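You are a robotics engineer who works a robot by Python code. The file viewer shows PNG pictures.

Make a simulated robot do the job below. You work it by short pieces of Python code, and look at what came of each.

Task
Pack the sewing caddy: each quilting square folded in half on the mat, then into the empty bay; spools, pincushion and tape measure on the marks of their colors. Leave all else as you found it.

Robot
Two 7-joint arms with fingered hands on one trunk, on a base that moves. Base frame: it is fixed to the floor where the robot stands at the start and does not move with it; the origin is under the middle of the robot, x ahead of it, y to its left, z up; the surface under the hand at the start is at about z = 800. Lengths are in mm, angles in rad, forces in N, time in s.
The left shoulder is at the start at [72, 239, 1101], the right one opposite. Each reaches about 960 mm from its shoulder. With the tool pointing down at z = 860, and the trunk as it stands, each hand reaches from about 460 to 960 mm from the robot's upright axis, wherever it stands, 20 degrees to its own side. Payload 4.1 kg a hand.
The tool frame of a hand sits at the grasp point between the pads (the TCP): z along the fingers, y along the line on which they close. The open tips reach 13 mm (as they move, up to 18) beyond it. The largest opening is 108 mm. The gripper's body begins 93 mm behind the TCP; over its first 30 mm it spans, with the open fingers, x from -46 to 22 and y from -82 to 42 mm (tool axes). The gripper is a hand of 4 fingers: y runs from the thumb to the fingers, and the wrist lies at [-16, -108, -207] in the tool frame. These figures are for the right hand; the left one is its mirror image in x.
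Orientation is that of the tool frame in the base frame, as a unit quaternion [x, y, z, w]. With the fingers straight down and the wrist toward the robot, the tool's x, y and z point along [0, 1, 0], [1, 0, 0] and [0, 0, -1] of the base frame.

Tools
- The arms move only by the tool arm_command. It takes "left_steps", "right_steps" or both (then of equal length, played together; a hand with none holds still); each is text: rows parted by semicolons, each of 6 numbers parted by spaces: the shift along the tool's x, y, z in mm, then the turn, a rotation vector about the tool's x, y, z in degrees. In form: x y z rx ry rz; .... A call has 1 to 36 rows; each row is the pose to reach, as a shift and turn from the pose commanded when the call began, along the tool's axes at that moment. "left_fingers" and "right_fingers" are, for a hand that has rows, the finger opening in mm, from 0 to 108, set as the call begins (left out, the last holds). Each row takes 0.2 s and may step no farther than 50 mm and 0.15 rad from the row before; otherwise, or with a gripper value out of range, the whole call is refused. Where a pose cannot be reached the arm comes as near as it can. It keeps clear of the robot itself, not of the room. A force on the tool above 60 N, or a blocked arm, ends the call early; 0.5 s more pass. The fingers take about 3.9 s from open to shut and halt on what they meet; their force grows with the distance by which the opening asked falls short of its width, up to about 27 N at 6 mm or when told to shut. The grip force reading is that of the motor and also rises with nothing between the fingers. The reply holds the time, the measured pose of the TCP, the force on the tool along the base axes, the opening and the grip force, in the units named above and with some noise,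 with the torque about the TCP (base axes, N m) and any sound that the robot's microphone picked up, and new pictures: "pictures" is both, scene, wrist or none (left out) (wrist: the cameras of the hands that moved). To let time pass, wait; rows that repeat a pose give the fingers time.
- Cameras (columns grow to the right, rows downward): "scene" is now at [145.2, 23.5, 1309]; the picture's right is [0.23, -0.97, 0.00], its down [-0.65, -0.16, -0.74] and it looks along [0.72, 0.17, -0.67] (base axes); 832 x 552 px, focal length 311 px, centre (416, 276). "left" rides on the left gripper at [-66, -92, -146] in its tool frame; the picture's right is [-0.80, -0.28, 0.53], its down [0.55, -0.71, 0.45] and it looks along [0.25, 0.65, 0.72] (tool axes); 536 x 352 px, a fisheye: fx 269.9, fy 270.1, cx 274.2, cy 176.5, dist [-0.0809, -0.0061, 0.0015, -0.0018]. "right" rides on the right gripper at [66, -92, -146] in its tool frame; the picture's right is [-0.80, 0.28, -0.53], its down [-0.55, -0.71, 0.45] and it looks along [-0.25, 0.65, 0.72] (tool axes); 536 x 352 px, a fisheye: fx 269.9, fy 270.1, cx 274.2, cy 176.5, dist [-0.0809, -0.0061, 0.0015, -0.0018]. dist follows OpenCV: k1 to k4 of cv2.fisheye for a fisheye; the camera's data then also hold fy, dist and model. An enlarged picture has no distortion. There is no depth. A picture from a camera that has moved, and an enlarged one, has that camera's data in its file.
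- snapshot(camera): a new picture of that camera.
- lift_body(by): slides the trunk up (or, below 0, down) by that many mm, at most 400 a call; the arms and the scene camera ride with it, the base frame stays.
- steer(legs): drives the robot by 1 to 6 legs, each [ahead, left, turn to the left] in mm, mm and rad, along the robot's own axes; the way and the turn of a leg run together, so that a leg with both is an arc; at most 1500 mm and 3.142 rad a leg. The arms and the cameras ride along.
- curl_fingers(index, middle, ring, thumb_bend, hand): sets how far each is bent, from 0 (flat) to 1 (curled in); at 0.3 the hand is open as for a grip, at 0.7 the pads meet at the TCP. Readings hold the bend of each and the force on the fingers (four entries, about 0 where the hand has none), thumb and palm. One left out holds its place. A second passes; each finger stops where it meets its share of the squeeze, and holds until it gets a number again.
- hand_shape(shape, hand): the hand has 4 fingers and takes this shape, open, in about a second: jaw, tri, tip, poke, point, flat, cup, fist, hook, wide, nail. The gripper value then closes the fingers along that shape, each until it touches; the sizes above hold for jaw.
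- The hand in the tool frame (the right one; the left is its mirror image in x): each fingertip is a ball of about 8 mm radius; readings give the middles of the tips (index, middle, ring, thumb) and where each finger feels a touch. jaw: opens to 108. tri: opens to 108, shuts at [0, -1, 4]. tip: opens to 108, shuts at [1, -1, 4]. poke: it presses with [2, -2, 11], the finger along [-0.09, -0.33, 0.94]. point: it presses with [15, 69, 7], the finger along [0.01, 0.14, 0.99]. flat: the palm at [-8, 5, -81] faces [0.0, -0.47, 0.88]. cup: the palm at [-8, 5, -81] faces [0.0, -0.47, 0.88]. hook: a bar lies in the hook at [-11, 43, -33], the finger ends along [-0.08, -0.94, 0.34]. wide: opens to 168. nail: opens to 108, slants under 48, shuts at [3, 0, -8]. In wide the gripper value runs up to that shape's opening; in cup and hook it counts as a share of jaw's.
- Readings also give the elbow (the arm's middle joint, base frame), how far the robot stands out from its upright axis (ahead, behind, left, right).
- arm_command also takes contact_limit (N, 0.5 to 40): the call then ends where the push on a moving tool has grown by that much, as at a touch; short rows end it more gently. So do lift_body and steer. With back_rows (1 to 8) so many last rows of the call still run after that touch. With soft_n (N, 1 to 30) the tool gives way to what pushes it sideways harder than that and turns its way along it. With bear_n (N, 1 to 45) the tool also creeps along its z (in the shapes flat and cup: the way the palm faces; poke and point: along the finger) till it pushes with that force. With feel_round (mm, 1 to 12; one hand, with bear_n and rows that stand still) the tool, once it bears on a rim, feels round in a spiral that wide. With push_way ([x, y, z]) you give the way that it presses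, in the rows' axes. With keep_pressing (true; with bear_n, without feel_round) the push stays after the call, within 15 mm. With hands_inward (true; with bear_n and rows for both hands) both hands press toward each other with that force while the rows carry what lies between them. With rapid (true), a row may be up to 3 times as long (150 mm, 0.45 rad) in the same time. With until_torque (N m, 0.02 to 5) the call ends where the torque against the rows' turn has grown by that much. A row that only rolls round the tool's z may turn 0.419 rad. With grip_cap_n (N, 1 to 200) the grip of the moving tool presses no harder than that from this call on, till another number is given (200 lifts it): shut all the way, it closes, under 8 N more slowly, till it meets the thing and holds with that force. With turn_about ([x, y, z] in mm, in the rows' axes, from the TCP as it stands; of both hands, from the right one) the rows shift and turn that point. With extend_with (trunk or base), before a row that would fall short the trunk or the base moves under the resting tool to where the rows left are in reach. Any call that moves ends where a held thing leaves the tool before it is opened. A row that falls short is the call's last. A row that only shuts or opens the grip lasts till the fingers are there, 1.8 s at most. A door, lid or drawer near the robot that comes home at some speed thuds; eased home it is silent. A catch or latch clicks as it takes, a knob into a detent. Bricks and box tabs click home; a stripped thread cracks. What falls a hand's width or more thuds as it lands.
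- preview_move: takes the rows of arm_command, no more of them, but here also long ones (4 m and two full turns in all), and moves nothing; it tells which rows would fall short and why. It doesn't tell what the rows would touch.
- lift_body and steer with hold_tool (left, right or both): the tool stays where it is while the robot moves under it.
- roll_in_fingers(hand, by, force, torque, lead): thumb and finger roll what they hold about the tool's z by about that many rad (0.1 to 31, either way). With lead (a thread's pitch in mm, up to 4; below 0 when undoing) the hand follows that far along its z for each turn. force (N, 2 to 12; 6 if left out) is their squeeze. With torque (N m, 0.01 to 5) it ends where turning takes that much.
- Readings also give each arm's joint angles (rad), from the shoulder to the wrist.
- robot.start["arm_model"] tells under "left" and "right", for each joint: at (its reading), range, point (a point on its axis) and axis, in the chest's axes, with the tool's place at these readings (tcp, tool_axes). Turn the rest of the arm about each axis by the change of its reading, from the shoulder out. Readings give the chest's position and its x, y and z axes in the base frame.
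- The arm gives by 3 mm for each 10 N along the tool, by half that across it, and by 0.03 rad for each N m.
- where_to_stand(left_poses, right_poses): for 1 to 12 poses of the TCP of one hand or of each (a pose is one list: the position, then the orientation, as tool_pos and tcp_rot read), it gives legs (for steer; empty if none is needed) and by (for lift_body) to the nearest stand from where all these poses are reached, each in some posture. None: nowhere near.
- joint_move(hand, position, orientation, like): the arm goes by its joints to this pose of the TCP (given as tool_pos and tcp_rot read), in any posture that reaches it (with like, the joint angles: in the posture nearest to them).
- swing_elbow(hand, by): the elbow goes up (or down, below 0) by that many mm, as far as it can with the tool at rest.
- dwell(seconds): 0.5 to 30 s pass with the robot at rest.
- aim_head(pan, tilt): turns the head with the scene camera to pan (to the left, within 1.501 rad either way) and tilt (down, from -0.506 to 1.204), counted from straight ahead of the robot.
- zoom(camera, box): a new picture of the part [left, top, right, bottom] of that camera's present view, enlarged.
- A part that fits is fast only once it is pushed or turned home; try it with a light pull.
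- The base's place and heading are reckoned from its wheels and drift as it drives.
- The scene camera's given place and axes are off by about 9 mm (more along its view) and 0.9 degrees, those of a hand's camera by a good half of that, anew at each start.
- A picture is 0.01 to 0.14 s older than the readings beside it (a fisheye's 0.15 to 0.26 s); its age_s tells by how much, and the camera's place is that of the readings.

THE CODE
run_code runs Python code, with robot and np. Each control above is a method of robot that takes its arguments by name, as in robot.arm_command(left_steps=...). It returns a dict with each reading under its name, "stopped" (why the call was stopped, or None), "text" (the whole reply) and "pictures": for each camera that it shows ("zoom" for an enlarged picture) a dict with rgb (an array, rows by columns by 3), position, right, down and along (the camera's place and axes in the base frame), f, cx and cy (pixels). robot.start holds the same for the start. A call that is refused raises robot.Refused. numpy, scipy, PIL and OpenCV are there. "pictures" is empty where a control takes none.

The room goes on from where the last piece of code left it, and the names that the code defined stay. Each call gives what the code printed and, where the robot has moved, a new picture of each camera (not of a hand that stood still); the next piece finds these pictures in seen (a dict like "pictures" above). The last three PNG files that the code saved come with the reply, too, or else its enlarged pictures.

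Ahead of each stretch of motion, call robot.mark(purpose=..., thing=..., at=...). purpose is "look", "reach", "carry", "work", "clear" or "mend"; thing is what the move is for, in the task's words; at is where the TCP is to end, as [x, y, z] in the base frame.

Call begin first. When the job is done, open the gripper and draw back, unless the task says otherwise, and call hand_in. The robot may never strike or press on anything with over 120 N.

Request:
begin()

```text
The code runs in /workdir/runs/start0.
time_s: 0.0
left_tool_pos: [487.0, 466.9, 1027.4]
left_tcp_rot: [0.708, 0.706, 0.0, 0.0]
left_force: [0.0, 0.0, 0.0]
left_moment: [0.0, 0.0, 0.0]
left_gripper_width: 107.5
left_grip_force: 0.0
left_shape: jaw
left_bend: [0.3, 0.3, 0.3, 0.3]
left_finger forces: [0.0, 0.0, 0.1, 0.0, 0.0, 0.0]
left_fingertips: [[-8.9, 61.6, 3.9], [10.1, 61.4, 3.9], [27.8, 61.5, 0.2], [7.0, -60.8, 3.1]]
left_joint angles: [0.091, 1.419, 0.403, 2.309, 1.354, -1.548, 0.693]
left_elbow: [115.0, 619.0, 1058.0]
right_tool_pos: [561.4, -23.5, 1031.8]
right_tcp_rot: [0.707, 0.707, -0.001, -0.001]
right_force: [0.0, 0.0, 0.0]
right_moment: [0.0, 0.0, 0.0]
right_gripper_width: 107.9
right_grip_force: 0.0
right_shape: jaw
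right_bend: [0.3, 0.3, 0.3, 0.3]
right_finger forces: [0.1, 0.0, 0.0, 0.1, 0.0, 0.1]
right_fingertips: [[10.1, 61.6, 3.8], [-10.0, 62.2, 3.6], [-26.7, 61.4, 0.3], [-7.4, -61.1, 1.7]]
right_joint angles: [1.658, 0.805, -1.086, 1.883, -1.927, 1.648, -1.756]
right_elbow: [438.0, -372.0, 1214.0]
trunk travel left (down, up): [-607.0, 333.0]
robot x, y, heading: [0.1, -2.1, 0.004]
stands out: [640.0, 290.0, 700.0, 440.0]
chest position: [3.7, 1.8, 1100.2]
chest axes: [[1.0, 0.0, -0.0034], [0.0, 1.0, -0.0016], [0.0034, 0.0016, 1.0]]
head pan, tilt: [0.232, 0.731]
at 0 s; pictures: scene, right, left
```

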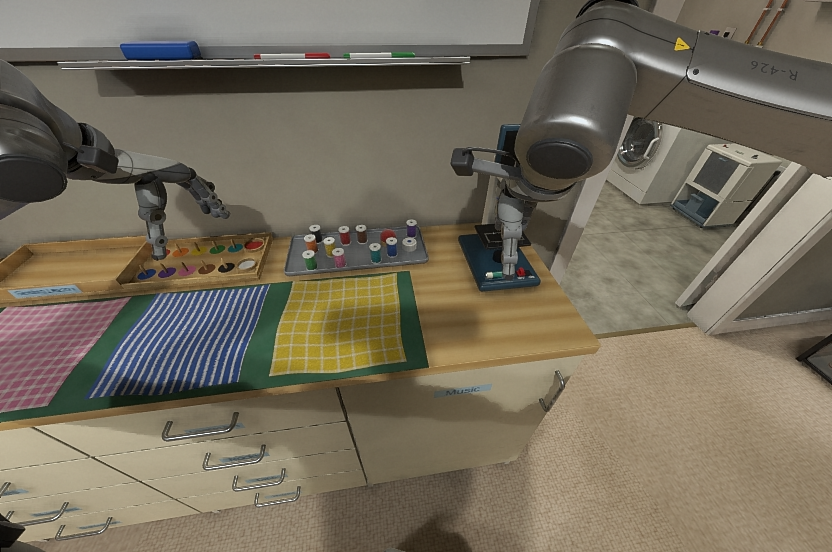

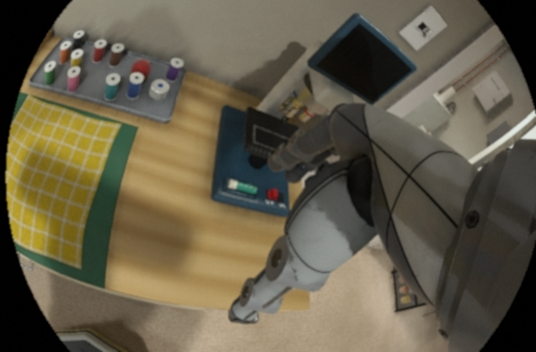

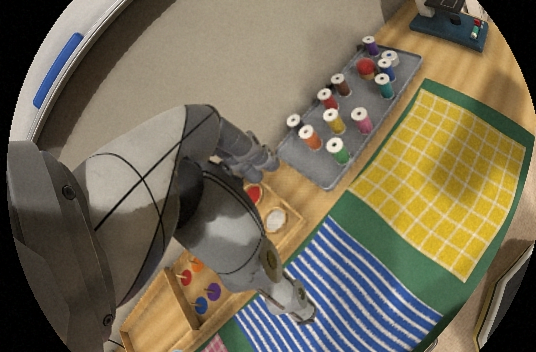

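```python
from PIL import Image
import cv2, os
print(os.getcwd())
print(robot.start.keys())
print(robot.start['arm_model'])
for k,v in robot.start['pictures'].items():
    print(k,{a:b for a,b in v.items() if a!='rgb'})
z1=robot.zoom(camera='scene',box=[0,200,290,330])
z2=robot.zoom(camera='scene',box=[270,200,450,300])
z3=robot.zoom(camera='scene',box=[0,240,450,440])
for z in (z1,z2,z3):
    print({a:(b if a!='rgb' else b.shape) for a,b in z['pictures']['zoom'].items()})
print(z1['text'])
```

```text
/workdir/runs/start0
dict_keys(['stopped', 'text', 'time_s', 'left_tool_pos', 'left_tcp_rot', 'left_force', 'left_moment', 'left_gripper_width', 'left_grip_force', 'left_shape', 'left_bend', 'left_finger forces', 'left_fingertips', 'left_joint angles', 'left_elbow', 'right_tool_pos', 'right_tcp_rot', 'right_force', 'right_moment', 'right_gripper_width', 'right_grip_force', 'right_shape', 'right_bend', 'right_finger forces', 'right_fingertips', 'right_joint angles', 'right_elbow', 'trunk travel left (down, up)', 'robot x, y, heading', 'stands out', 'chest position', 'chest axes', 'head pan, tilt', 'pictures', 'arm_model'])
{'left': {'at': [0.09076, 1.41878, 0.40387, 2.30994, 1.3542, -1.54776, 0.69255], 'range': [[-1.15192, 2.96706], [-0.40143, 2.56563], [-2.56563, 2.56563], [0.03491, 2.51327], [-2.86234, 2.86234], [-2.00713, 2.00713], [-3.00197, 3.00197]], 'point': [[66.3, 163.9, 0.8], [68.2, 237.5, 1.0], [72.8, 351.0, -16.0], [111.4, 616.9, -40.9], [197.1, 573.1, 12.9], [370.5, 479.4, 138.6], [403.9, 479.5, 94.9]], 'axis': [[0.001, -0.9549, -0.297], [0.9956, -0.0269, 0.09], [-0.0401, -0.9882, 0.148], [0.4694, -0.1494, -0.8703], [-0.6249, 0.6401, -0.4469], [-0.5084, -0.7681, -0.3893], [-0.6067, -0.0014, 0.7949]], 'slides': [False, False, False, False, False, False, False],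 'tcp': [480.0, 463.6, -67.7], 'tool_axes': [[0.001, 1.0, 0.0025], [1.0, -0.001, 0.0061], [0.0061, 0.0025, -1.0]]}, 'right': {'at': [1.65789, 0.80442, -1.08525, 1.88286, -1.92649, 1.64794, -1.7551], 'range': [[-1.15192, 2.96706], [-0.40143, 2.56563], [-2.56563, 2.56563], [0.03491, 2.51327], [-2.86234, 2.86234], [-2.00713, 2.00713], [-3.00197, 3.00197]], 'point': [[66.3, -167.4, 0.3], [87.9, -234.1, 22.8], [187.9, -284.5, 47.8], [433.6, -374.4, 114.2], [473.9, -275.5, 141.6], [445.0, -43.5, 142.0], [478.3, -43.4, 98.2]], 'axis': [[-0.001, -0.9558, 0.294], [0.0902, -0.2929, -0.9519], [0.8714, -0.4396, 0.2178], [-0.3048, -0.1372, 0.9425], [0.0984, 0.9798, 0.1744], [-0.7819, 0.1845, -0.5955], [0.6062, 0.0021, -0.7953]], 'slides': [False, False, False, False, False, False, False], 'tcp': [554.4, -26.8, -64.4], 'tool_axes': [[-0.0002, 1.0, 0.0024], [1.0, 0.0002, 0.0055], [0.0055, 0.0024, -1.0]]}}
scene {'position': array([ 145.2,   23.5, 1309. ]), 'right': array([ 2.305e-01, -9.731e-01,  8.000e-04]), 'down': array([-0.6523, -0.1551, -0.7419]), 'along': array([ 0.7221,  0.1705, -0.6705]), 'f': 311.3, 'cx': 416.0, 'cy': 276.0, 'age_s': 0.024}
right {'position': array([ 469.7,   42.2, 1178.4]), 'right': array([ 0.2854, -0.7966,  0.533 ]), 'down': array([-0.7056, -0.5509, -0.4456]), 'along': array([ 0.6486, -0.2489, -0.7193]), 'f': 269.9, 'cx': 274.2, 'cy': 176.5, 'fy': 270.1, 'dist': array([-0.0809, -0.0061,  0.0015, -0.0018]), 'model': 'fisheye', 'age_s': 0.199}
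left {'position': array([ 395. ,  401.5, 1173.6]), 'right': array([-0.2833, -0.7988, -0.5308]), 'down': array([-0.7062,  0.5482, -0.4479]), 'along': array([ 0.6488,  0.248 , -0.7195]), 'f': 269.9, 'cx': 274.2, 'cy': 176.5, 'fy': 270.1, 'dist': array([-0.0809, -0.0061,  0.0015, -0.0018]), 'model': 'fisheye', 'age_s': 0.232}
{'position': array([ 145.2,   23.5, 1309. ]), 'right': array([ 2.305e-01, -9.731e-01,  8.000e-04]), 'down': array([-0.6523, -0.1551, -0.7419]), 'along': array([ 0.7221,  0.1705, -0.6705]), 'f': 893.2, 'cx': 1193.5, 'cy': 307.6, 'age_s': 0.024, 'rgb': (552, 832, 3)}
{'position': array([ 145.2,   23.5, 1309. ]), 'right': array([ 2.305e-01, -9.731e-01,  8.000e-04]), 'down': array([-0.6523, -0.1551, -0.7419]), 'along': array([ 0.7221,  0.1705, -0.6705]), 'f': 1439.0, 'cx': 674.8, 'cy': 396.2, 'age_s': 0.024, 'rgb': (552, 832, 3)}
{'position': array([ 145.2,   23.5, 1309. ]), 'right': array([ 2.305e-01, -9.731e-01,  8.000e-04]), 'down': array([-0.6523, -0.1551, -0.7419]), 'along': array([ 0.7221,  0.1705, -0.6705]), 'f': 575.6, 'cx': 769.1, 'cy': 157.7, 'age_s': 0.024, 'rgb': (552, 832, 3)}
2.87 times; it has an f, cx and cy of its own
at 0 s; pictures: 002_zoom.png, 003_zoom.png, 004_zoom.png
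```

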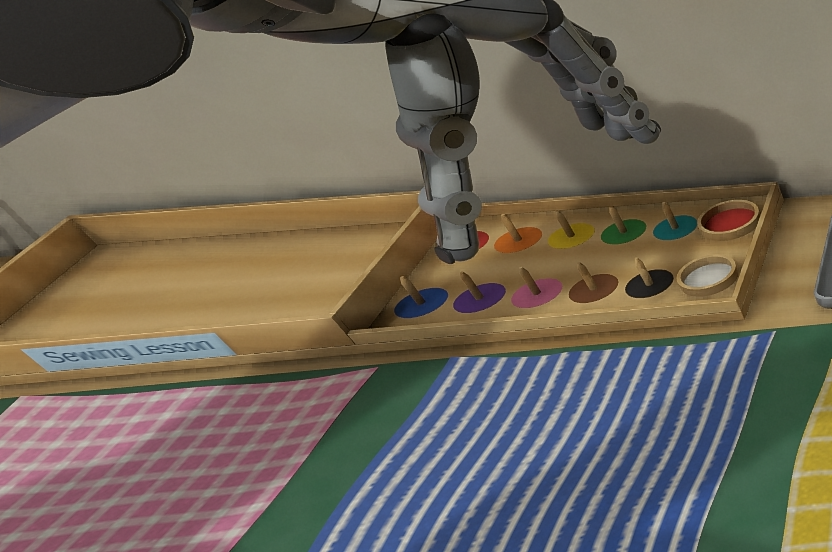

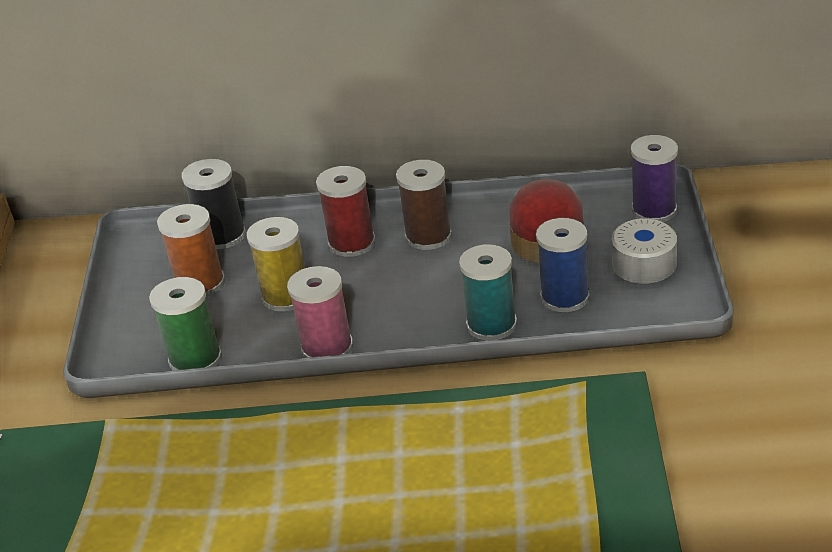

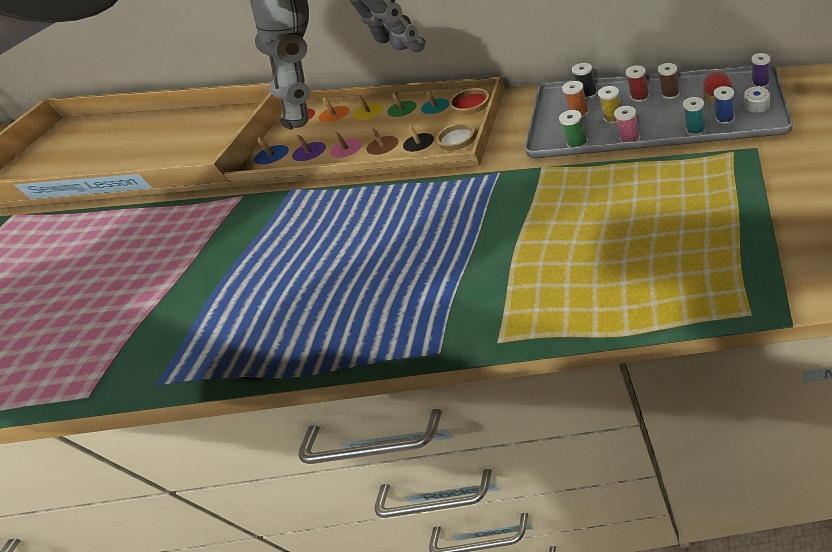

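```python
from scipy.spatial.transform import Rotation as Rot
np.set_printoptions(precision=1,suppress=True,linewidth=160)
def ray(cam,u,v):
    if cam.get('model')=='fisheye':
        K=np.array([[cam['f'],0,cam['cx']],[0,cam['fy'],cam['cy']],[0,0,1.]])
        x,y=cv2.fisheye.undistortPoints(np.array([[[u,v]]],float),K,np.array(cam['dist'],float))[0,0]
    else:
        x=(u-cam['cx'])/cam['f']; y=(v-cam['cy'])/cam['f']
    d=np.array(cam['along'])+x*np.array(cam['right'])+y*np.array(cam['down'])
    return np.array(cam['position'],float),d/np.linalg.norm(d)
def onz(cam,u,v,z):
    p,d=ray(cam,u,v); return p+d*(z-p[2])/d[2]
def proj(cam,P):
    P=np.atleast_2d(np.array(P,float))-np.array(cam['position'])
    c=np.stack([P@np.array(cam['right']),P@np.array(cam['down']),P@np.array(cam['along'])],-1)
    if cam.get('model')=='fisheye':
        r=np.hypot(c[:,0],c[:,1]); th=np.arctan2(r,c[:,2]); k=cam['dist']
        thd=th*(1+k[0]*th**2+k[1]*th**4+k[2]*th**6+k[3]*th**8)
        s=thd/np.maximum(r,1e-9)
        return np.stack([cam['f']*c[:,0]*s+cam['cx'],cam['fy']*c[:,1]*s+cam['cy']],-1)
    return np.stack([cam['f']*c[:,0]/c[:,2]+cam['cx'],cam['f']*c[:,1]/c[:,2]+cam['cy']],-1)
def tri(rays):
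    A=np.zeros((3,3));b=np.zeros(3)
    for p,d in rays:
        M=np.eye(3)-np.outer(d,d);A+=M;b+=M@p
    X=np.linalg.solve(A,b)
    return X,[np.linalg.norm(np.cross(X-p,d)) for p,d in rays]
def ortho(cam,x0,x1,y0,y1,z,s=1.0,grid=50):
    # top view: up = +x, left = +y
    xs=np.arange(x1,x0,-1/s); ys=np.arange(y1,y0,-1/s)
    X,Y=np.meshgrid(xs,ys,indexing='ij')
    P=np.stack([X.ravel(),Y.ravel(),np.full(X.size,z)],-1)
    uv=proj(cam,P).reshape(X.shape+(2,)).astype(np.float32)
    im=cv2.remap(np.ascontiguousarray(cam['rgb']),uv[...,0],uv[...,1],cv2.INTER_CUBIC)
    if grid:
        for x in np.arange(np.ceil(x0/grid)*grid,x1,grid):
            r=int((x1-x)*s); cv2.line(im,(0,r),(12,r),(255,255,255),1); cv2.putText(im,str(int(x)),(14,r+4),0,0.4,(255,255,255),1)
        for y in np.arange(np.ceil(y0/grid)*grid,y1,grid):
            c=int((y1-y)*s); cv2.line(im,(c,0),(c,12),(255,255,255),1); cv2.putText(im,str(int(y)),(c-12,24),0,0.4,(255,255,255),1)
    return im
def save(im,name): Image.fromarray(im).save(name)
S0=robot.start['pictures']
Z1,Z2,Z3=[z['pictures']['zoom'] for z in (z1,z2,z3)]
robot.mark(purpose='look',thing='sewing caddy',at=[487,467,1027])
r=robot.aim_head(pan=0.85,tilt=0.72)
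SL=r['pictures']['scene']
save(ortho(S0['scene'],350,1000,-250,1100,800,1.0),'o0.png')
save(ortho(SL,350,1000,100,1500,800,1.0),'o1.png')
```

```text
at 1 s; pictures: scene, o0.png, o1.png
```

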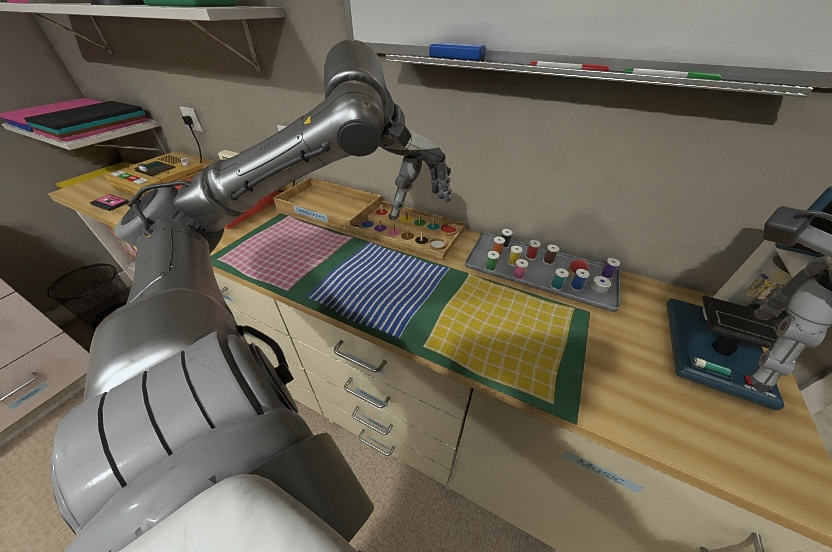

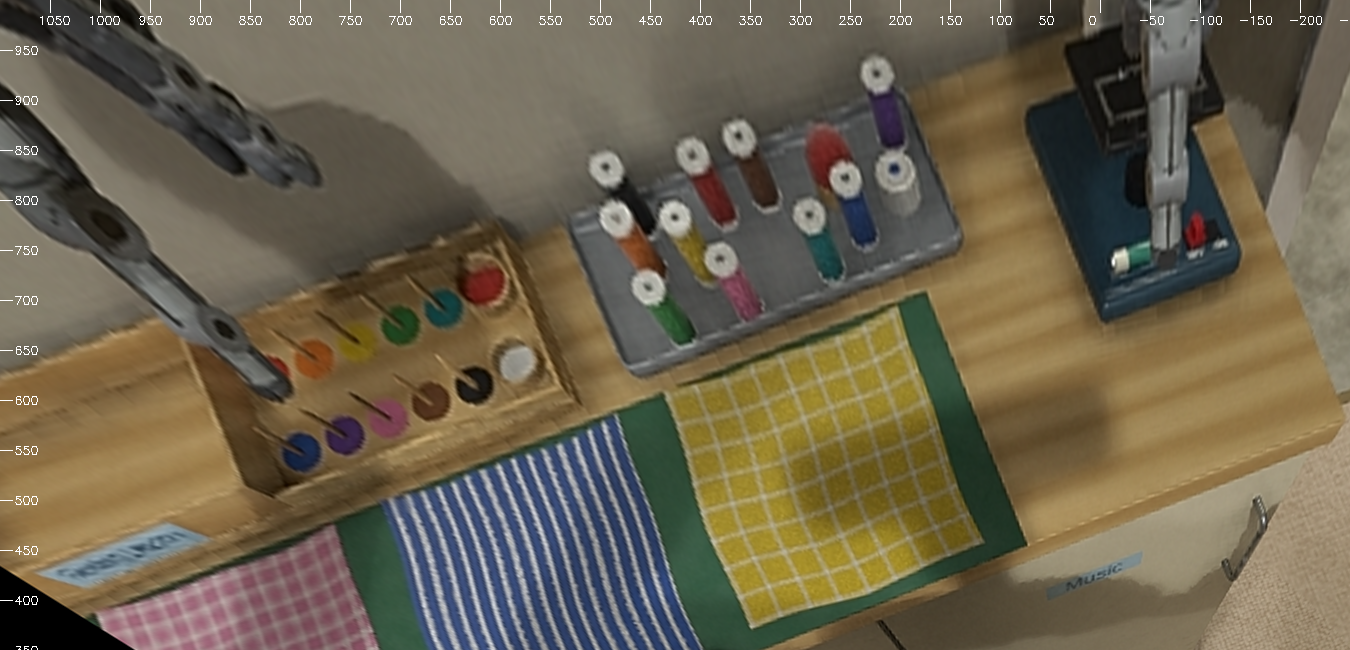

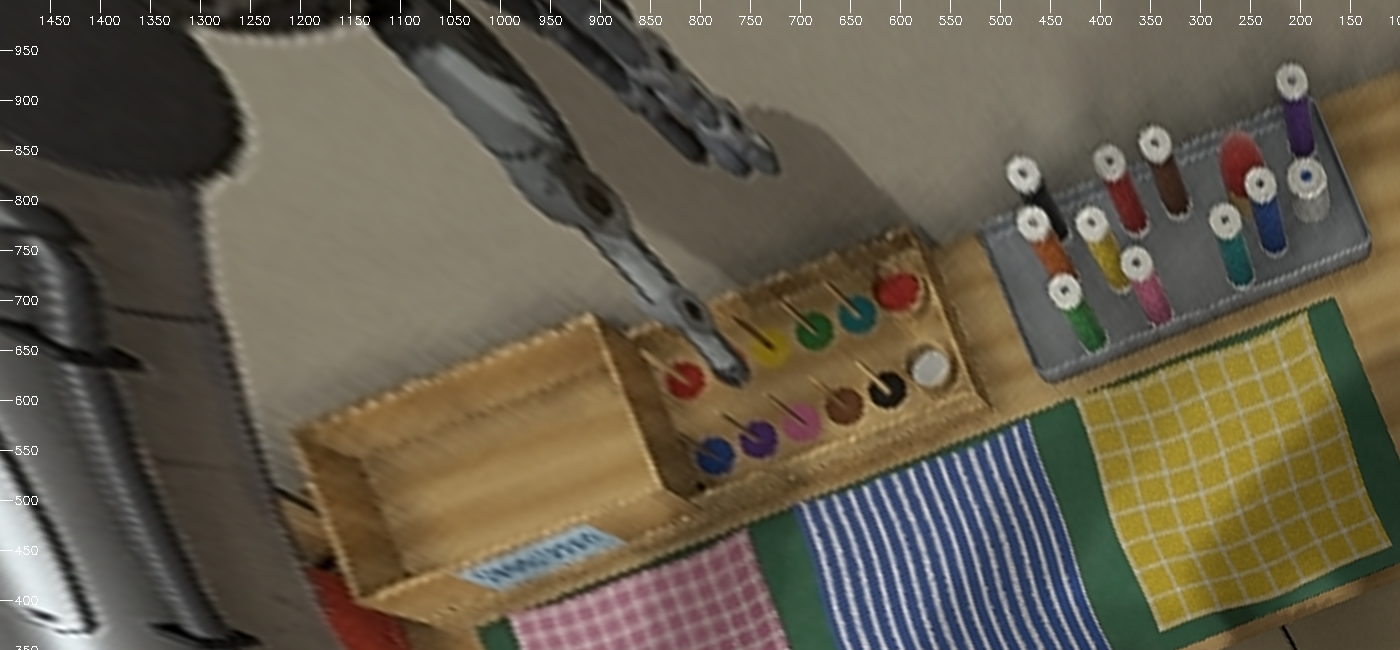

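```python
def zoom(c,box): return robot.zoom(camera=c,box=[int(b) for b in box])['pictures']['zoom']
Z4=zoom('scene',[260,165,400,258])
Z5=zoom('scene',[340,180,480,273])
Z6=zoom('scene',[200,200,460,372])
print(SL['position'],SL['along'])
```

```text
[ 116.4   72.5 1309.9] [ 0.5  0.6 -0.7]
at 1 s; pictures: 007_zoom.png, 008_zoom.png, 009_zoom.png
```

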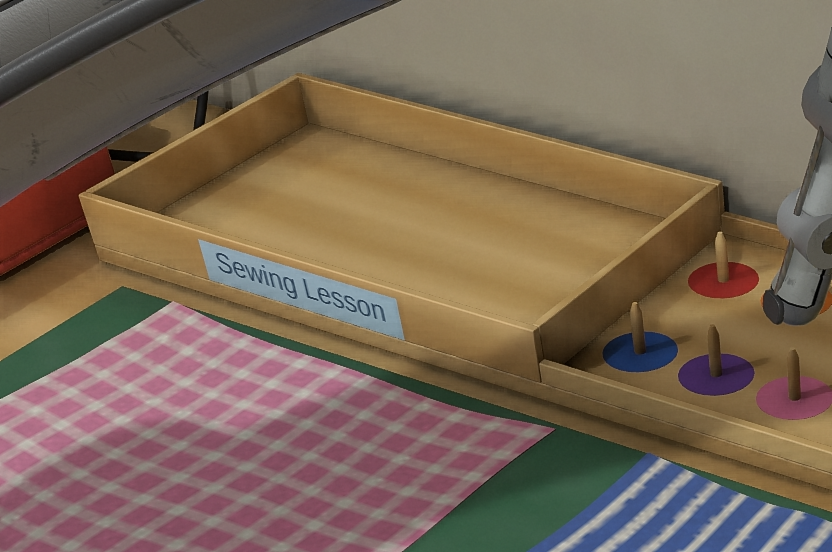

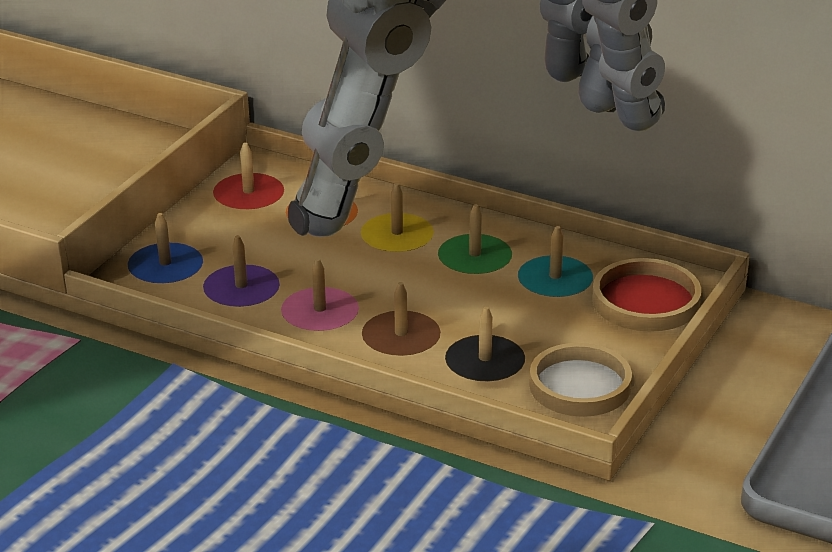

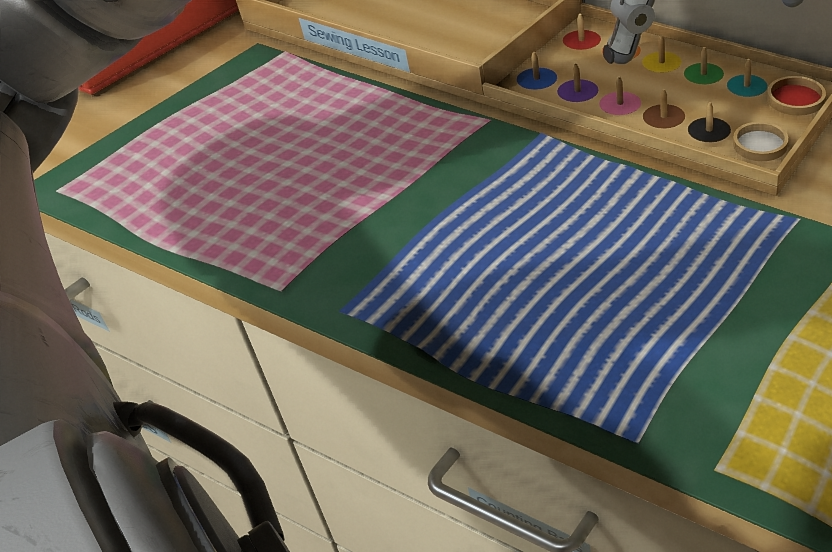

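```python
ZL1=zoom('left',[260,20,440,200])
ZR1=zoom('right',[20,15,200,135])
ZS1=zoom('scene',[460,215,630,328])
for z in (ZL1,ZR1,ZS1): print(z['f'],z['cx'],z['cy'],z['rgb'].shape,z.get('model'))
```

```text
538.2 33.1 476.7 (536, 536, 3) None
270.2 579.2 579.2 (536, 536, 3) None
1520.8 -214.2 298.0 (552, 832, 3) None
at 1 s; pictures: 010_zoom.png, 011_zoom.png, 012_zoom.png
```

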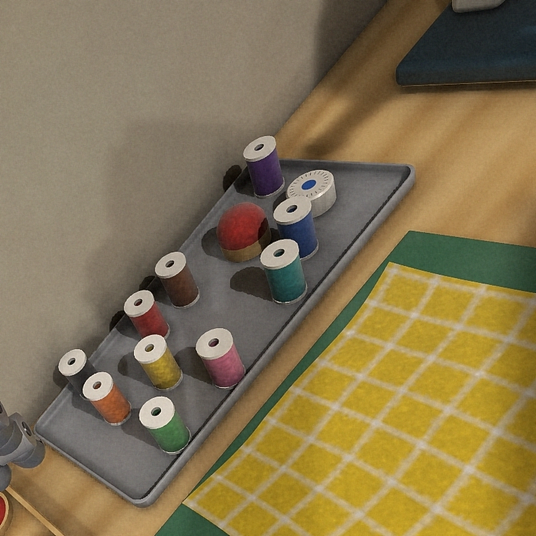

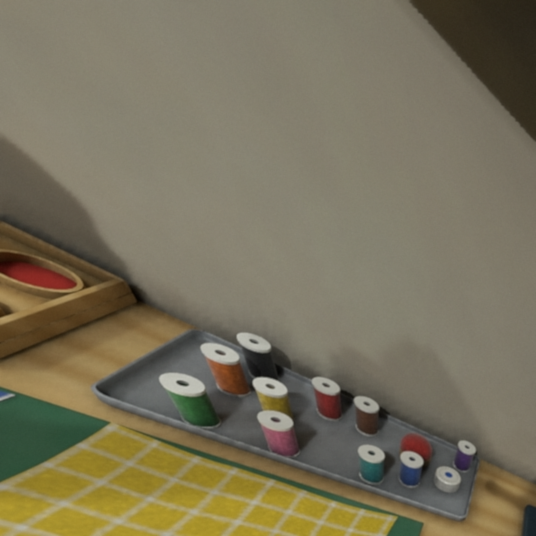

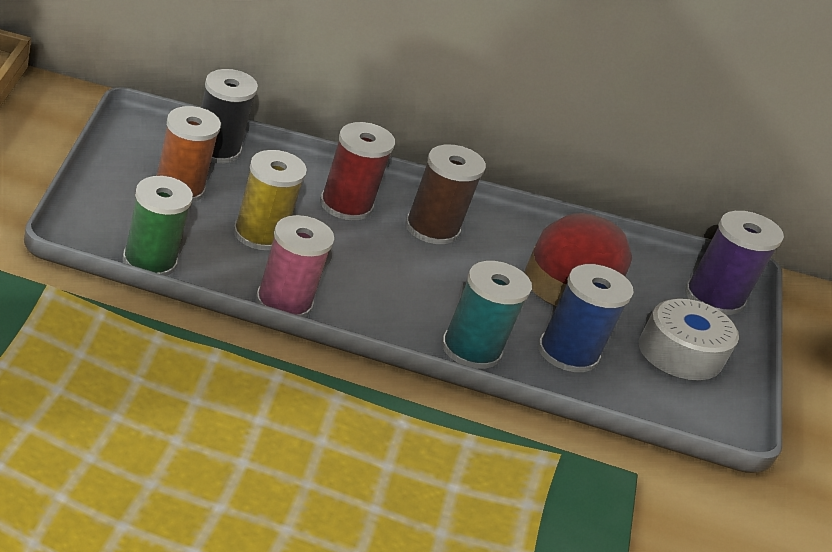

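```python
names=['black','orange','green','yellow','pink','red','brown','teal','blue','purple','tape','matFR','yelFR','yelFL']
oZ2=[(206,172),(183,218),(177,293),(273,232),(314,282),(341,179),(420,173),(485,260),(561,233),(654,147),(644,235.5),(645.5,372),(586,381),(106,420)]
oS1=[(231,83),(194,121),(164,192.5),(278,165),(304,233.5),(367,137),(457,160),(500,280),(601,283.5),(751,228),(696.5,322),(637,475),(560,454),(47,285)]
oL1=[(72,361),(96.5,385),(156,411.5),(149.5,348),(213.5,342),(138,303),(170,264),(279,252),(292,209),(259.5,146.5),(308.5,185),(410.5,231),(389,262),(183,503)]
oR1=[(253,341),(220,351.5),(182,383),(269,386),(276,419.5),(326,383),(366.5,403),(371.5,453),(412,458),(467,447),(448.5,475),(423,523),(396,515),(111,423)]
for n,a,b,c,d in zip(names,oZ2,oS1,oL1,oR1):
    X,e=tri([ray(Z2,*a),ray(ZS1,*b),ray(ZL1,*c),ray(ZR1,*d)])
    X2,e2=tri([ray(ZL1,*c),ray(ZR1,*d)])
    print(n,X,np.array(e),X2,np.array(e2))
```

```text
black [770.2 441.  850.3] [8.1 8.1 5.7 9.1] [773.4 436.6 855.7] [3. 3.]
orange [727.8 433.8 848.7] [8.2 8.4 6.  9.5] [730.6 429.1 855.3] [3.2 3.2]
green [667.1 406.1 847.4] [8.  8.2 6.5 9. ] [669.6 401.4 854.9] [3. 3.]
yellow [727.  380.7 848.8] [7.3 7.7 5.4 8.6] [729.5 377.1 855.1] [2.8 2.8]
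pink [692.7 341.1 847.2] [7.8 8.5 5.9 9.1] [695.2 337.6 854.4] [2.9 2.9]
red [783.3 364.7 849.3] [ 7.2  8.4  4.3 10.3] [786.2 361.7 855.1] [4.2 4.2]
brown [799.2 322.7 849.4] [7.1 7.9 4.1 9. ] [802.2 320.3 854.6] [3.2 3.2]
teal [731.4 260.5 847.4] [7.  8.4 5.1 8.4] [733.5 258.5 854.2] [2.5 2.5]
blue [764.1 228.3 847.6] [6.5 8.5 4.  9.2] [765.8 227.1 854.4] [3.3 3.3]
purple [855.9 199.  849.4] [5.5 8.2 3.5 7.6] [858.1 198.  854.4] [2.3 2.3]
tape [802.7 191.9 824.4] [5.8 8.2 4.1 7.8] [804.  191.1 830.8] [2.4 2.4]
matFR [715.4 169.5 799.3] [5.9 8.7 5.  8.6] [715.6 169.6 808.8] [2.7 2.7]
yelFR [699.6 198.6 801.6] [6.1 9.1 5.3 9.8] [699.7 198.8 812.4] [3.3 3.3]
yelFL [613.2 429.3 801.2] [8.4 8.2 7.9 9.1] [615.5 423.  811.8] [2.8 2.8]
at 1 s; pictures: none, as the robot has not moved
```

```python
from scipy.optimize import least_squares
def fixcam(cam,e):
    # e: shift (camera axes, mm) and turn (camera axes, rad)
    A=np.stack([cam['right'],cam['down'],cam['along']],1).astype(float)
    U,_,Vt=np.linalg.svd(A);A=U@Vt
    B=A@Rot.from_rotvec(e[3:6]).as_matrix()
    c=dict(cam);c['position']=np.array(cam['position'])+A@e[:3];c['right'],c['down'],c['along']=B.T
    return c
obs=[]
for n,a,b,c,d in zip(names,oZ2,oS1,oL1,oR1):
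    obs+=[(n,'scene',Z2,a),(n,'scene',ZS1,b),(n,'left',ZL1,c),(n,'right',ZR1,d)]
X0=np.array([tri([ray(o[2],*o[3]) for o in obs if o[0]==n])[0] for n in names])
ci={'scene':0,'left':1,'right':2}
sig=np.array([[6,6,9,.01,.01,.01],[3.5,3.5,5,.006,.006,.006],[3.5,3.5,5,.006,.006,.006]])
def res(p):
    E=p[:18].reshape(3,6);X=p[18:].reshape(-1,3);r=[(E/sig).ravel()]
    for n,c,cam,uv in obs:
        r.append((proj(fixcam(cam,E[ci[c]]),X[names.index(n)])[0]-uv)/(1.0 if c!='scene' else 1.5))
    r.append((X[:10,2]-X[:10,2].mean())/0.2)
    return np.concatenate(r)
s=least_squares(res,np.r_[np.zeros(18),X0.ravel()],x_scale='jac')
E=s.x[:18].reshape(3,6);X=s.x[18:].reshape(-1,3)
print(s.cost);print(E[:,:3],np.degrees(E[:,3:]).round(2).tolist());print(dict(zip(names,X.round(1).tolist())))
cs=fixcam(S0['scene'],E[0]);cl=fixcam(SL,E[0])
a=onz(cs,428,368,803);b=onz(cs,0,424,803);print(a,b,np.arctan2(-(b-a)[0],(b-a)[1]))
a=onz(cl,577,423,803);b=onz(cl,210,256,803);print(a,b,np.arctan2(-(b-a)[0],(b-a)[1]))
```

```text
10.75086822292351
[[ 3.8 -6.4  8.4]
 [-1.5  1.7 -0.1]
 [ 3.3  4.6  1.6]] [[-0.01, 0.54, -0.21], [-0.15, -0.14, -0.18], [-0.2, 0.25, -0.36]]
{'black': [783.2, 441.7, 842.5], 'orange': [738.3, 433.3, 842.5], 'green': [675.6, 404.4, 842.5], 'yellow': [737.9, 379.7, 842.5], 'pink': [701.5, 338.9, 842.5], 'red': [795.5, 363.9, 842.5], 'brown': [812.4, 321.5, 842.5], 'teal': [741.4, 257.8, 842.5], 'blue': [774.9, 225.3, 842.5], 'purple': [871.1, 196.1, 842.5], 'tape': [815.1, 188.5, 818.7], 'matFR': [724.3, 165.4, 795.6], 'yelFR': [708.2, 194.6, 797.5], 'yelFL': [620.2, 426.6, 797.5]}
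[463.   65.9 803. ] [211.  698.5 803. ] 0.3791910209744049
[466.9  66.6 803. ] [154.  917.6 803. ] 0.3523795126396238
at 1 s; pictures: none, as the robot has not moved
```

```python
def toframe(cam,pose):
    # express camera in a frame with origin (x,y) and heading h
    x,y,h=pose;R=Rot.from_rotvec([0,0,-h]).as_matrix()
    c=dict(cam);c['position']=R@(np.array(cam['position'])-[x,y,0])
    for k in('right','down','along'): c[k]=R@np.array(cam[k])
    return c
CF=(0,0,0.355)
cL=toframe(cl,CF);cS=toframe(cs,CF)
save(ortho(cL,400,1000,-200,1100,798,1.0),'o1.png')
c4=toframe(fixcam(Z4,E[0]),CF);c5=toframe(fixcam(Z5,E[0]),CF);c6=toframe(fixcam(Z6,E[0]),CF);c3=toframe(fixcam(Z3,E[0]),CF)
print('bay base FL,FR',onz(c4,100,262,796),onz(c5,612,479,796))
for z in (836,841,846,851): print(z,[onz(c4,*p,z) for p in[(80,195),(298,74),(721,181),(533,331)]])
print('floor',[onz(c4,*p,804) for p in[(306,125),(163,213),(665,217)]])
print('pink',[onz(c6,*p,799) for p in[(56,192),(285,52),(491,120),(283,291)]])
print('blue',[onz(c6,*p,799) for p in[(341,313),(541,133),(798,219),(640,441)]])
print('yel',[onz(c3,*p,799) for p in[(498,343),(541,168),(733,153),(751,315)]])
print('mat',[onz(c3,*p,797) for p in[(757,149),(792,326)]],[onz(c6,*p,797) for p in[(33,178),(260,43)]])
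for (u,v) in [(60,66),(470,62),(300,64),(300,58)]:
    p,d=ray(cS,u,v);print([p+d*(n-p[0])/d[0] for n in (860,930)])
```

```text
bay base FL,FR [732.  852.1 796. ] [746.4 264.5 796. ]
836 [array([732.7, 851.7, 836. ]), array([904.6, 855.5, 836. ]), array([911.7, 560.5, 836. ]), array([738.3, 556. , 836. ])]
841 [array([726.5, 843. , 841. ]), array([896.5, 846.8, 841. ]), array([903.6, 554.9, 841. ]), array([732.1, 550.4, 841. ])]
846 [array([720.3, 834.3, 846. ]), array([888.5, 838. , 846. ]), array([895.5, 549.3, 846. ]), array([725.8, 544.9, 846. ])]
851 [array([714.1, 825.6, 851. ]), array([880.5, 829.3, 851. ]), array([887.4, 543.6, 851. ]), array([719.5, 539.3, 851. ])]
floor [array([902.9, 856.7, 804. ]), array([779.6, 850.3, 804. ]), array([911.9, 600.5, 804. ])]
pink [array([464.9, 781.6, 799. ]), array([716.1, 781. , 799. ]), array([718. , 533.5, 799. ]), array([467.6, 534.4, 799. ])]
blue [array([470.7, 481.6, 799. ]), array([722.8, 482.8, 799. ]), array([722.8, 236.3, 799. ]), array([474.7, 237. , 799. ])]
yel [array([477.4, 184.7, 799. ]), array([726.6, 184.2, 799. ]), array([727. , -63.2, 799. ]), array([478.8, -61.4, 799. ])]
mat [array([733.6, -96. , 797. ]), array([ 462.6, -101. ,  797. ])] [array([469.3, 817.8, 797. ]), array([719.2, 818.5, 797. ])]
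[array([ 860. ,  487.7, 1211.7]), array([ 930. ,  539.3, 1202.2])]
[array([ 860. , -229.9, 1212.2]), array([ 930. , -249.4, 1202.7])]
[array([ 860. ,   90. , 1211.5]), array([ 930. ,  102.3, 1201.9])]
[array([ 860. ,   87.9, 1220.6]), array([ 930. ,  100. , 1211.9])]
at 1 s; pictures: o1.png
```

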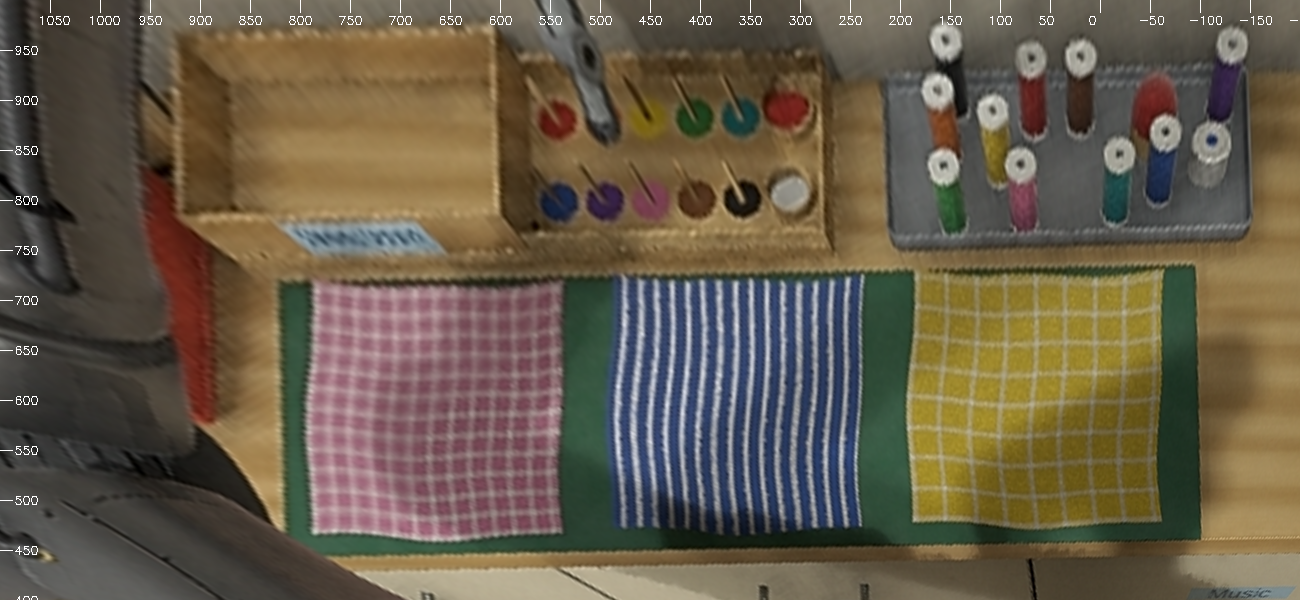

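```python
CF=(0,0,0.371)
ZL2=zoom('left',[330,70,530,290])
ZL3=zoom('left',[230,205,450,352])
ZS2=zoom('scene',[380,260,620,420])
a=ortho(toframe(fixcam(ZL2,E[1]),CF),440,760,-130,230,798,2.0)
b=ortho(toframe(fixcam(ZS2,E[0]),CF),440,760,-130,230,798,2.0)
save(np.hstack([a,b]),'o1.png')
save(ZL2['rgb'],'a.png');save(ZL3['rgb'],'b.png')
```

```text
at 1 s; pictures: o1.png, a.png, b.png
```

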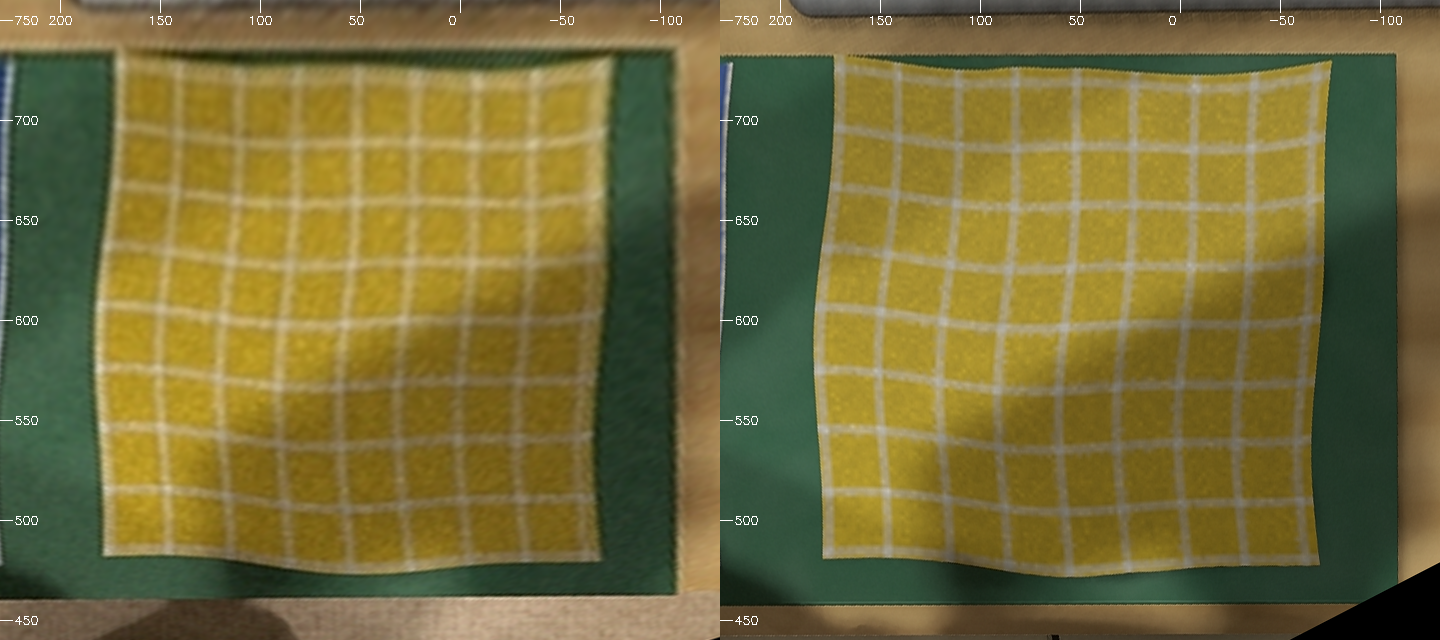

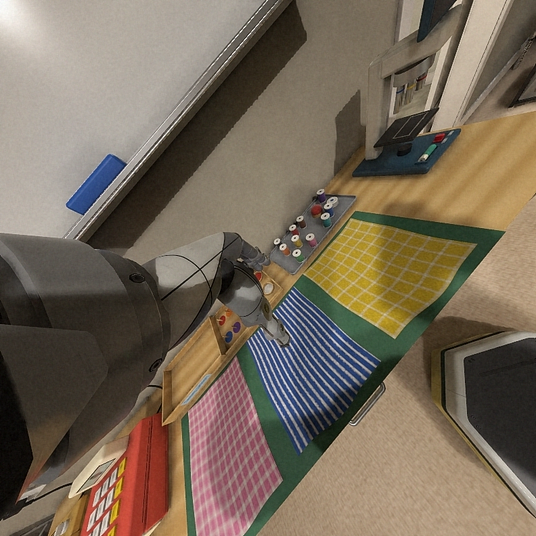

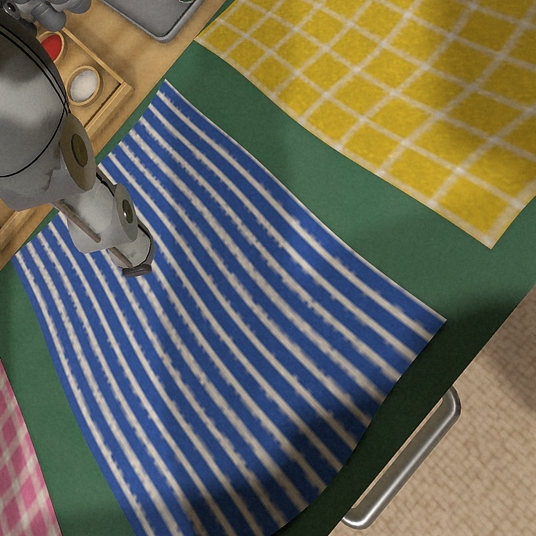

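```python
from scipy.interpolate import PchipInterpolator, CubicSpline
from scipy.spatial.transform import Slerp, RotationSpline
CF=[0.,0.,0.371]     # counter frame in the base frame: origin x, y, heading
R0=np.array([[0,1,0],[1,0,0],[0,0,-1.]]).T
def Rz(a): return Rot.from_rotvec([0,0,a]).as_matrix()
def ori(yaw=0,tilt=0,roll=0):
    return Rz(np.radians(yaw))@R0@Rot.from_euler('x',-tilt,degrees=True).as_matrix()@Rot.from_euler('y',roll,degrees=True).as_matrix()
def c2b(p): return Rz(CF[2])@np.array(p,float)+[CF[0],CF[1],0]
def b2c(p): return Rz(-CF[2])@(np.array(p,float)-[CF[0],CF[1],0])
ST={'last':None}
LOG=[]
def upd(r):
    ST['last']=r;return r
def pose(h,r=None):
    r=r or ST['last']
    return b2c(r[h+'_tool_pos']),Rz(-CF[2])@Rot.from_quat(r[h+'_tcp_rot']).as_matrix()
def angles(R):
    M=R0.T@R  # = Rz_tool(-yaw) Rx(-tilt) Ry(roll)
    a=Rot.from_matrix(M).as_euler('ZXY',degrees=True);return np.array([-a[0],-a[1],a[2]])
def show(r=None,hands=('left','right')):
    r=r or ST['last']
    print('t',r['time_s'],'stopped',r['stopped'],'base',b2c(list(r['robot x, y, heading'][:2])+[0])[:2],round(r['robot x, y, heading'][2]-CF[2],3),'chest z',r['chest position'][2])
    for h in hands:
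        p,R=pose(h,r)
        print(h,p,angles(R),'F',Rz(-CF[2])@np.array(r[h+'_force']),'w',r[h+'_gripper_width'],'g',r[h+'_grip_force'],'ff',r[h+'_finger forces'],'elbow',b2c(r[h+'_elbow']))
        print('    tips',r[h+'_fingertips'],'q',r[h+'_joint angles'])
CMD={}
def sync(h=None):
    for k in ([h] if h else ('left','right')): CMD[k]=pose(k)
def rows_of(h,P,Rs):
    p0,Q0=CMD[h];out=[]
    for p,R in zip(P,Rs):
        d=Q0.T@(p-p0);rv=np.degrees(Rot.from_matrix(Q0.T@R).as_rotvec())
        out.append(' '.join('%.2f'%v for v in list(d)+list(rv)))
    return '; '.join(out)
def dense(h,wps,N=400,start=None):
    p0,Q0=start or CMD[h]
    P=np.array([p0]+[np.array(w[0],float) for w in wps]);Rs=[Q0]
    for w in wps: Rs.append(Rs[-1] if w[1] is None else w[1])
    return P,Rs
def plan(paths,v=40.,w=0.12,n=None,ease=2.0,slow_end=0):
    # paths: {hand:[(pos,R),...]} same count of waypoints; smooth path, shared timing; v mm a row, w rad a row
    D={h:dense(h,wp) for h,wp in paths.items()}
    seg=np.max([[max(np.linalg.norm(P[i+1]-P[i])/v,Rot.from_matrix(Rs[i].T@Rs[i+1]).magnitude()/w,1e-3) for i in range(len(P)-1)] for P,Rs in D.values()],0)
    s=np.r_[0,np.cumsum(seg)];u=np.linspace(0,s[-1],600);F={};cost=np.zeros(599)
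    for h,(P,Rs) in D.items():
        fp=PchipInterpolator(s,P);rv=np.array([Rot.from_matrix(Rs[0].T@R).as_rotvec() for R in Rs]);fr=PchipInterpolator(s,rv)
        F[h]=(fp,fr,Rs[0]);RR=Rot.from_rotvec(fr(u))
        cost=np.maximum(cost,np.maximum(np.linalg.norm(np.diff(fp(u),axis=0),axis=1)/v,(RR[:-1].inv()*RR[1:]).magnitude()/w))
    c=np.r_[0,np.cumsum(cost+1e-9)];L=c[-1]
    n=n or max(1,int(np.ceil(L+(ease if L>1.5 else L*0.8)+slow_end/2)))
    k=np.arange(n)+0.5;sp=np.minimum(1,np.minimum(k/max(ease,1e-6),(n-k)/max(ease+slow_end,1e-6)))
    cc=np.cumsum(sp)/sp.sum()*L;uu=np.interp(cc,c,u)
    return {h:(fp(uu),[Q@Rot.from_rotvec(x).as_matrix() for x in fr(uu)]) for h,(fp,fr,Q) in F.items()}
def preview(pl):
    return robot.preview_move(**{h+'_steps':rows_of(h,*pl[h]) for h in pl})['text']
def run(pl,fingers=None,hold=0,**kw):
    a={}
    for h,(P,Rs) in pl.items():
        P=list(P)+[P[-1]]*hold;Rs=list(Rs)+[Rs[-1]]*hold
        a[h+'_steps']=rows_of(h,P,Rs)
        if fingers is not None: a[h+'_fingers']=float(fingers[h] if isinstance(fingers,dict) else fingers)
    r=upd(robot.arm_command(**a,**kw));LOG.append((a,kw,r))
    for h,(P,Rs) in pl.items():
        p,R=pose(h)
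        if r['stopped'] or kw.get('bear_n') or kw.get('soft_n') or np.linalg.norm(p-P[-1])>4: CMD[h]=(p,R)
        else: CMD[h]=(np.array(P[-1]),Rs[-1])
    return r
def mark(purpose,thing,p): robot.mark(purpose=purpose,thing=thing,at=[float(round(x,1)) for x in c2b(p)])
def drive_leg(n,t,hd=0.):
    r=ST['last'];x,y,h=r['robot x, y, heading'];g=c2b([n,t,0]);dh=CF[2]+hd-h
    d=Rz(-(h+dh/2))@(g-[x,y,0]);k=1 if abs(dh)<1e-4 else (dh/2)/np.sin(dh/2)
    return [float(d[0]*k),float(d[1]*k),float(dh)]
upd(r)
leg=drive_leg(0,52);print(leg)
mark('reach','yellow quilting square',[500,-40,830])
r=upd(robot.steer(legs=[leg]));print(r['text'])
r=upd(robot.aim_head(pan=0.0,tilt=0.8))
sync();show()
```

```text
[-9.247148472726032, 53.50859694700279, 0.367]
time_s: 3.5
left_tool_pos: [267.6, 660.2, 1027.7]
left_tcp_rot: [0.566, 0.825, -0.001, 0.0]
left_force: [0.0, -0.1, 0.3]
left_moment: [0.05, -0.04, -0.11]
left_gripper_width: 107.5
left_grip_force: 0.0
left_shape: jaw
left_bend: [0.3, 0.3, 0.3, 0.3]
left_finger forces: [0.0, 0.1, 0.1, 0.1, 0.1, 0.1]
left_fingertips: [[-8.9, 61.6, 3.9], [10.1, 61.4, 3.9], [27.8, 61.5, 0.2], [7.0, -60.8, 3.1]]
left_joint angles: [0.091, 1.419, 0.403, 2.309, 1.356, -1.548, 0.693]
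left_elbow: [-134.0, 668.0, 1058.0]
right_tool_pos: [514.2, 229.6, 1031.7]
right_tcp_rot: [0.565, 0.825, -0.001, 0.0]
right_force: [-0.1, 1.0, 0.2]
right_moment: [-0.12, 0.06, -0.13]
right_gripper_width: 107.9
right_grip_force: 0.0
right_shape: jaw
right_bend: [0.3, 0.3, 0.3, 0.3]
right_finger forces: [0.0, 0.1, 0.1, 0.1, 0.0, 0.1]
right_fingertips: [[10.1, 61.6, 3.8], [-10.0, 62.2, 3.6], [-26.7, 61.4, 0.3], [-7.4, -61.1, 1.7]]
right_joint angles: [1.658, 0.805, -1.086, 1.883, -1.925, 1.649, -1.756]
right_elbow: [525.0, -140.0, 1214.0]
trunk travel left (down, up): [-607.0, 333.0]
robot x, y, heading: [-15.5, 53.1, 0.377]
stands out: [640.0, 290.0, 700.0, 440.0]
chest position: [-14.9, 51.9, 1100.2]
chest axes: [[0.9324, 0.3613, -0.0034], [-0.3613, 0.9324, -0.0013], [0.0027, 0.0024, 1.0]]
head pan, tilt: [0.85, 0.721]
t 5.1 stopped None base [ 4.8 55. ] 0.006 chest z 1100.2
left [ 488.8  518.7 1027.4] [-0.2 -0.1 -0.1] F [-0.5 -0.1  0.7] w 107.5 g 0.1 ff [0.0, 0.1, 0.0, 0.0, 0.0, 0.0] elbow [ 117.3  671.1 1058. ]
    tips [[-8.9, 61.6, 3.9], [10.1, 61.4, 3.9], [27.8, 61.5, 0.2], [7.0, -60.8, 3.1]] q [0.091, 1.419, 0.405, 2.309, 1.356, -1.548, 0.693]
right [ 562.4   28.  1031.7] [-0.1 -0.1 -0.1] F [ 0.3  0.7 -0.1] w 107.9 g 0.0 ff [0.0, 0.0, 0.0, 0.1, 0.1, 0.0] elbow [ 438.5 -320.8 1214. ]
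    tips [[10.1, 61.6, 3.8], [-10.0, 62.2, 3.6], [-26.7, 61.4, 0.3], [-7.4, -61.1, 1.7]] q [1.658, 0.805, -1.086, 1.883, -1.925, 1.649, -1.756]
at 5 s; pictures: scene, right, left
```

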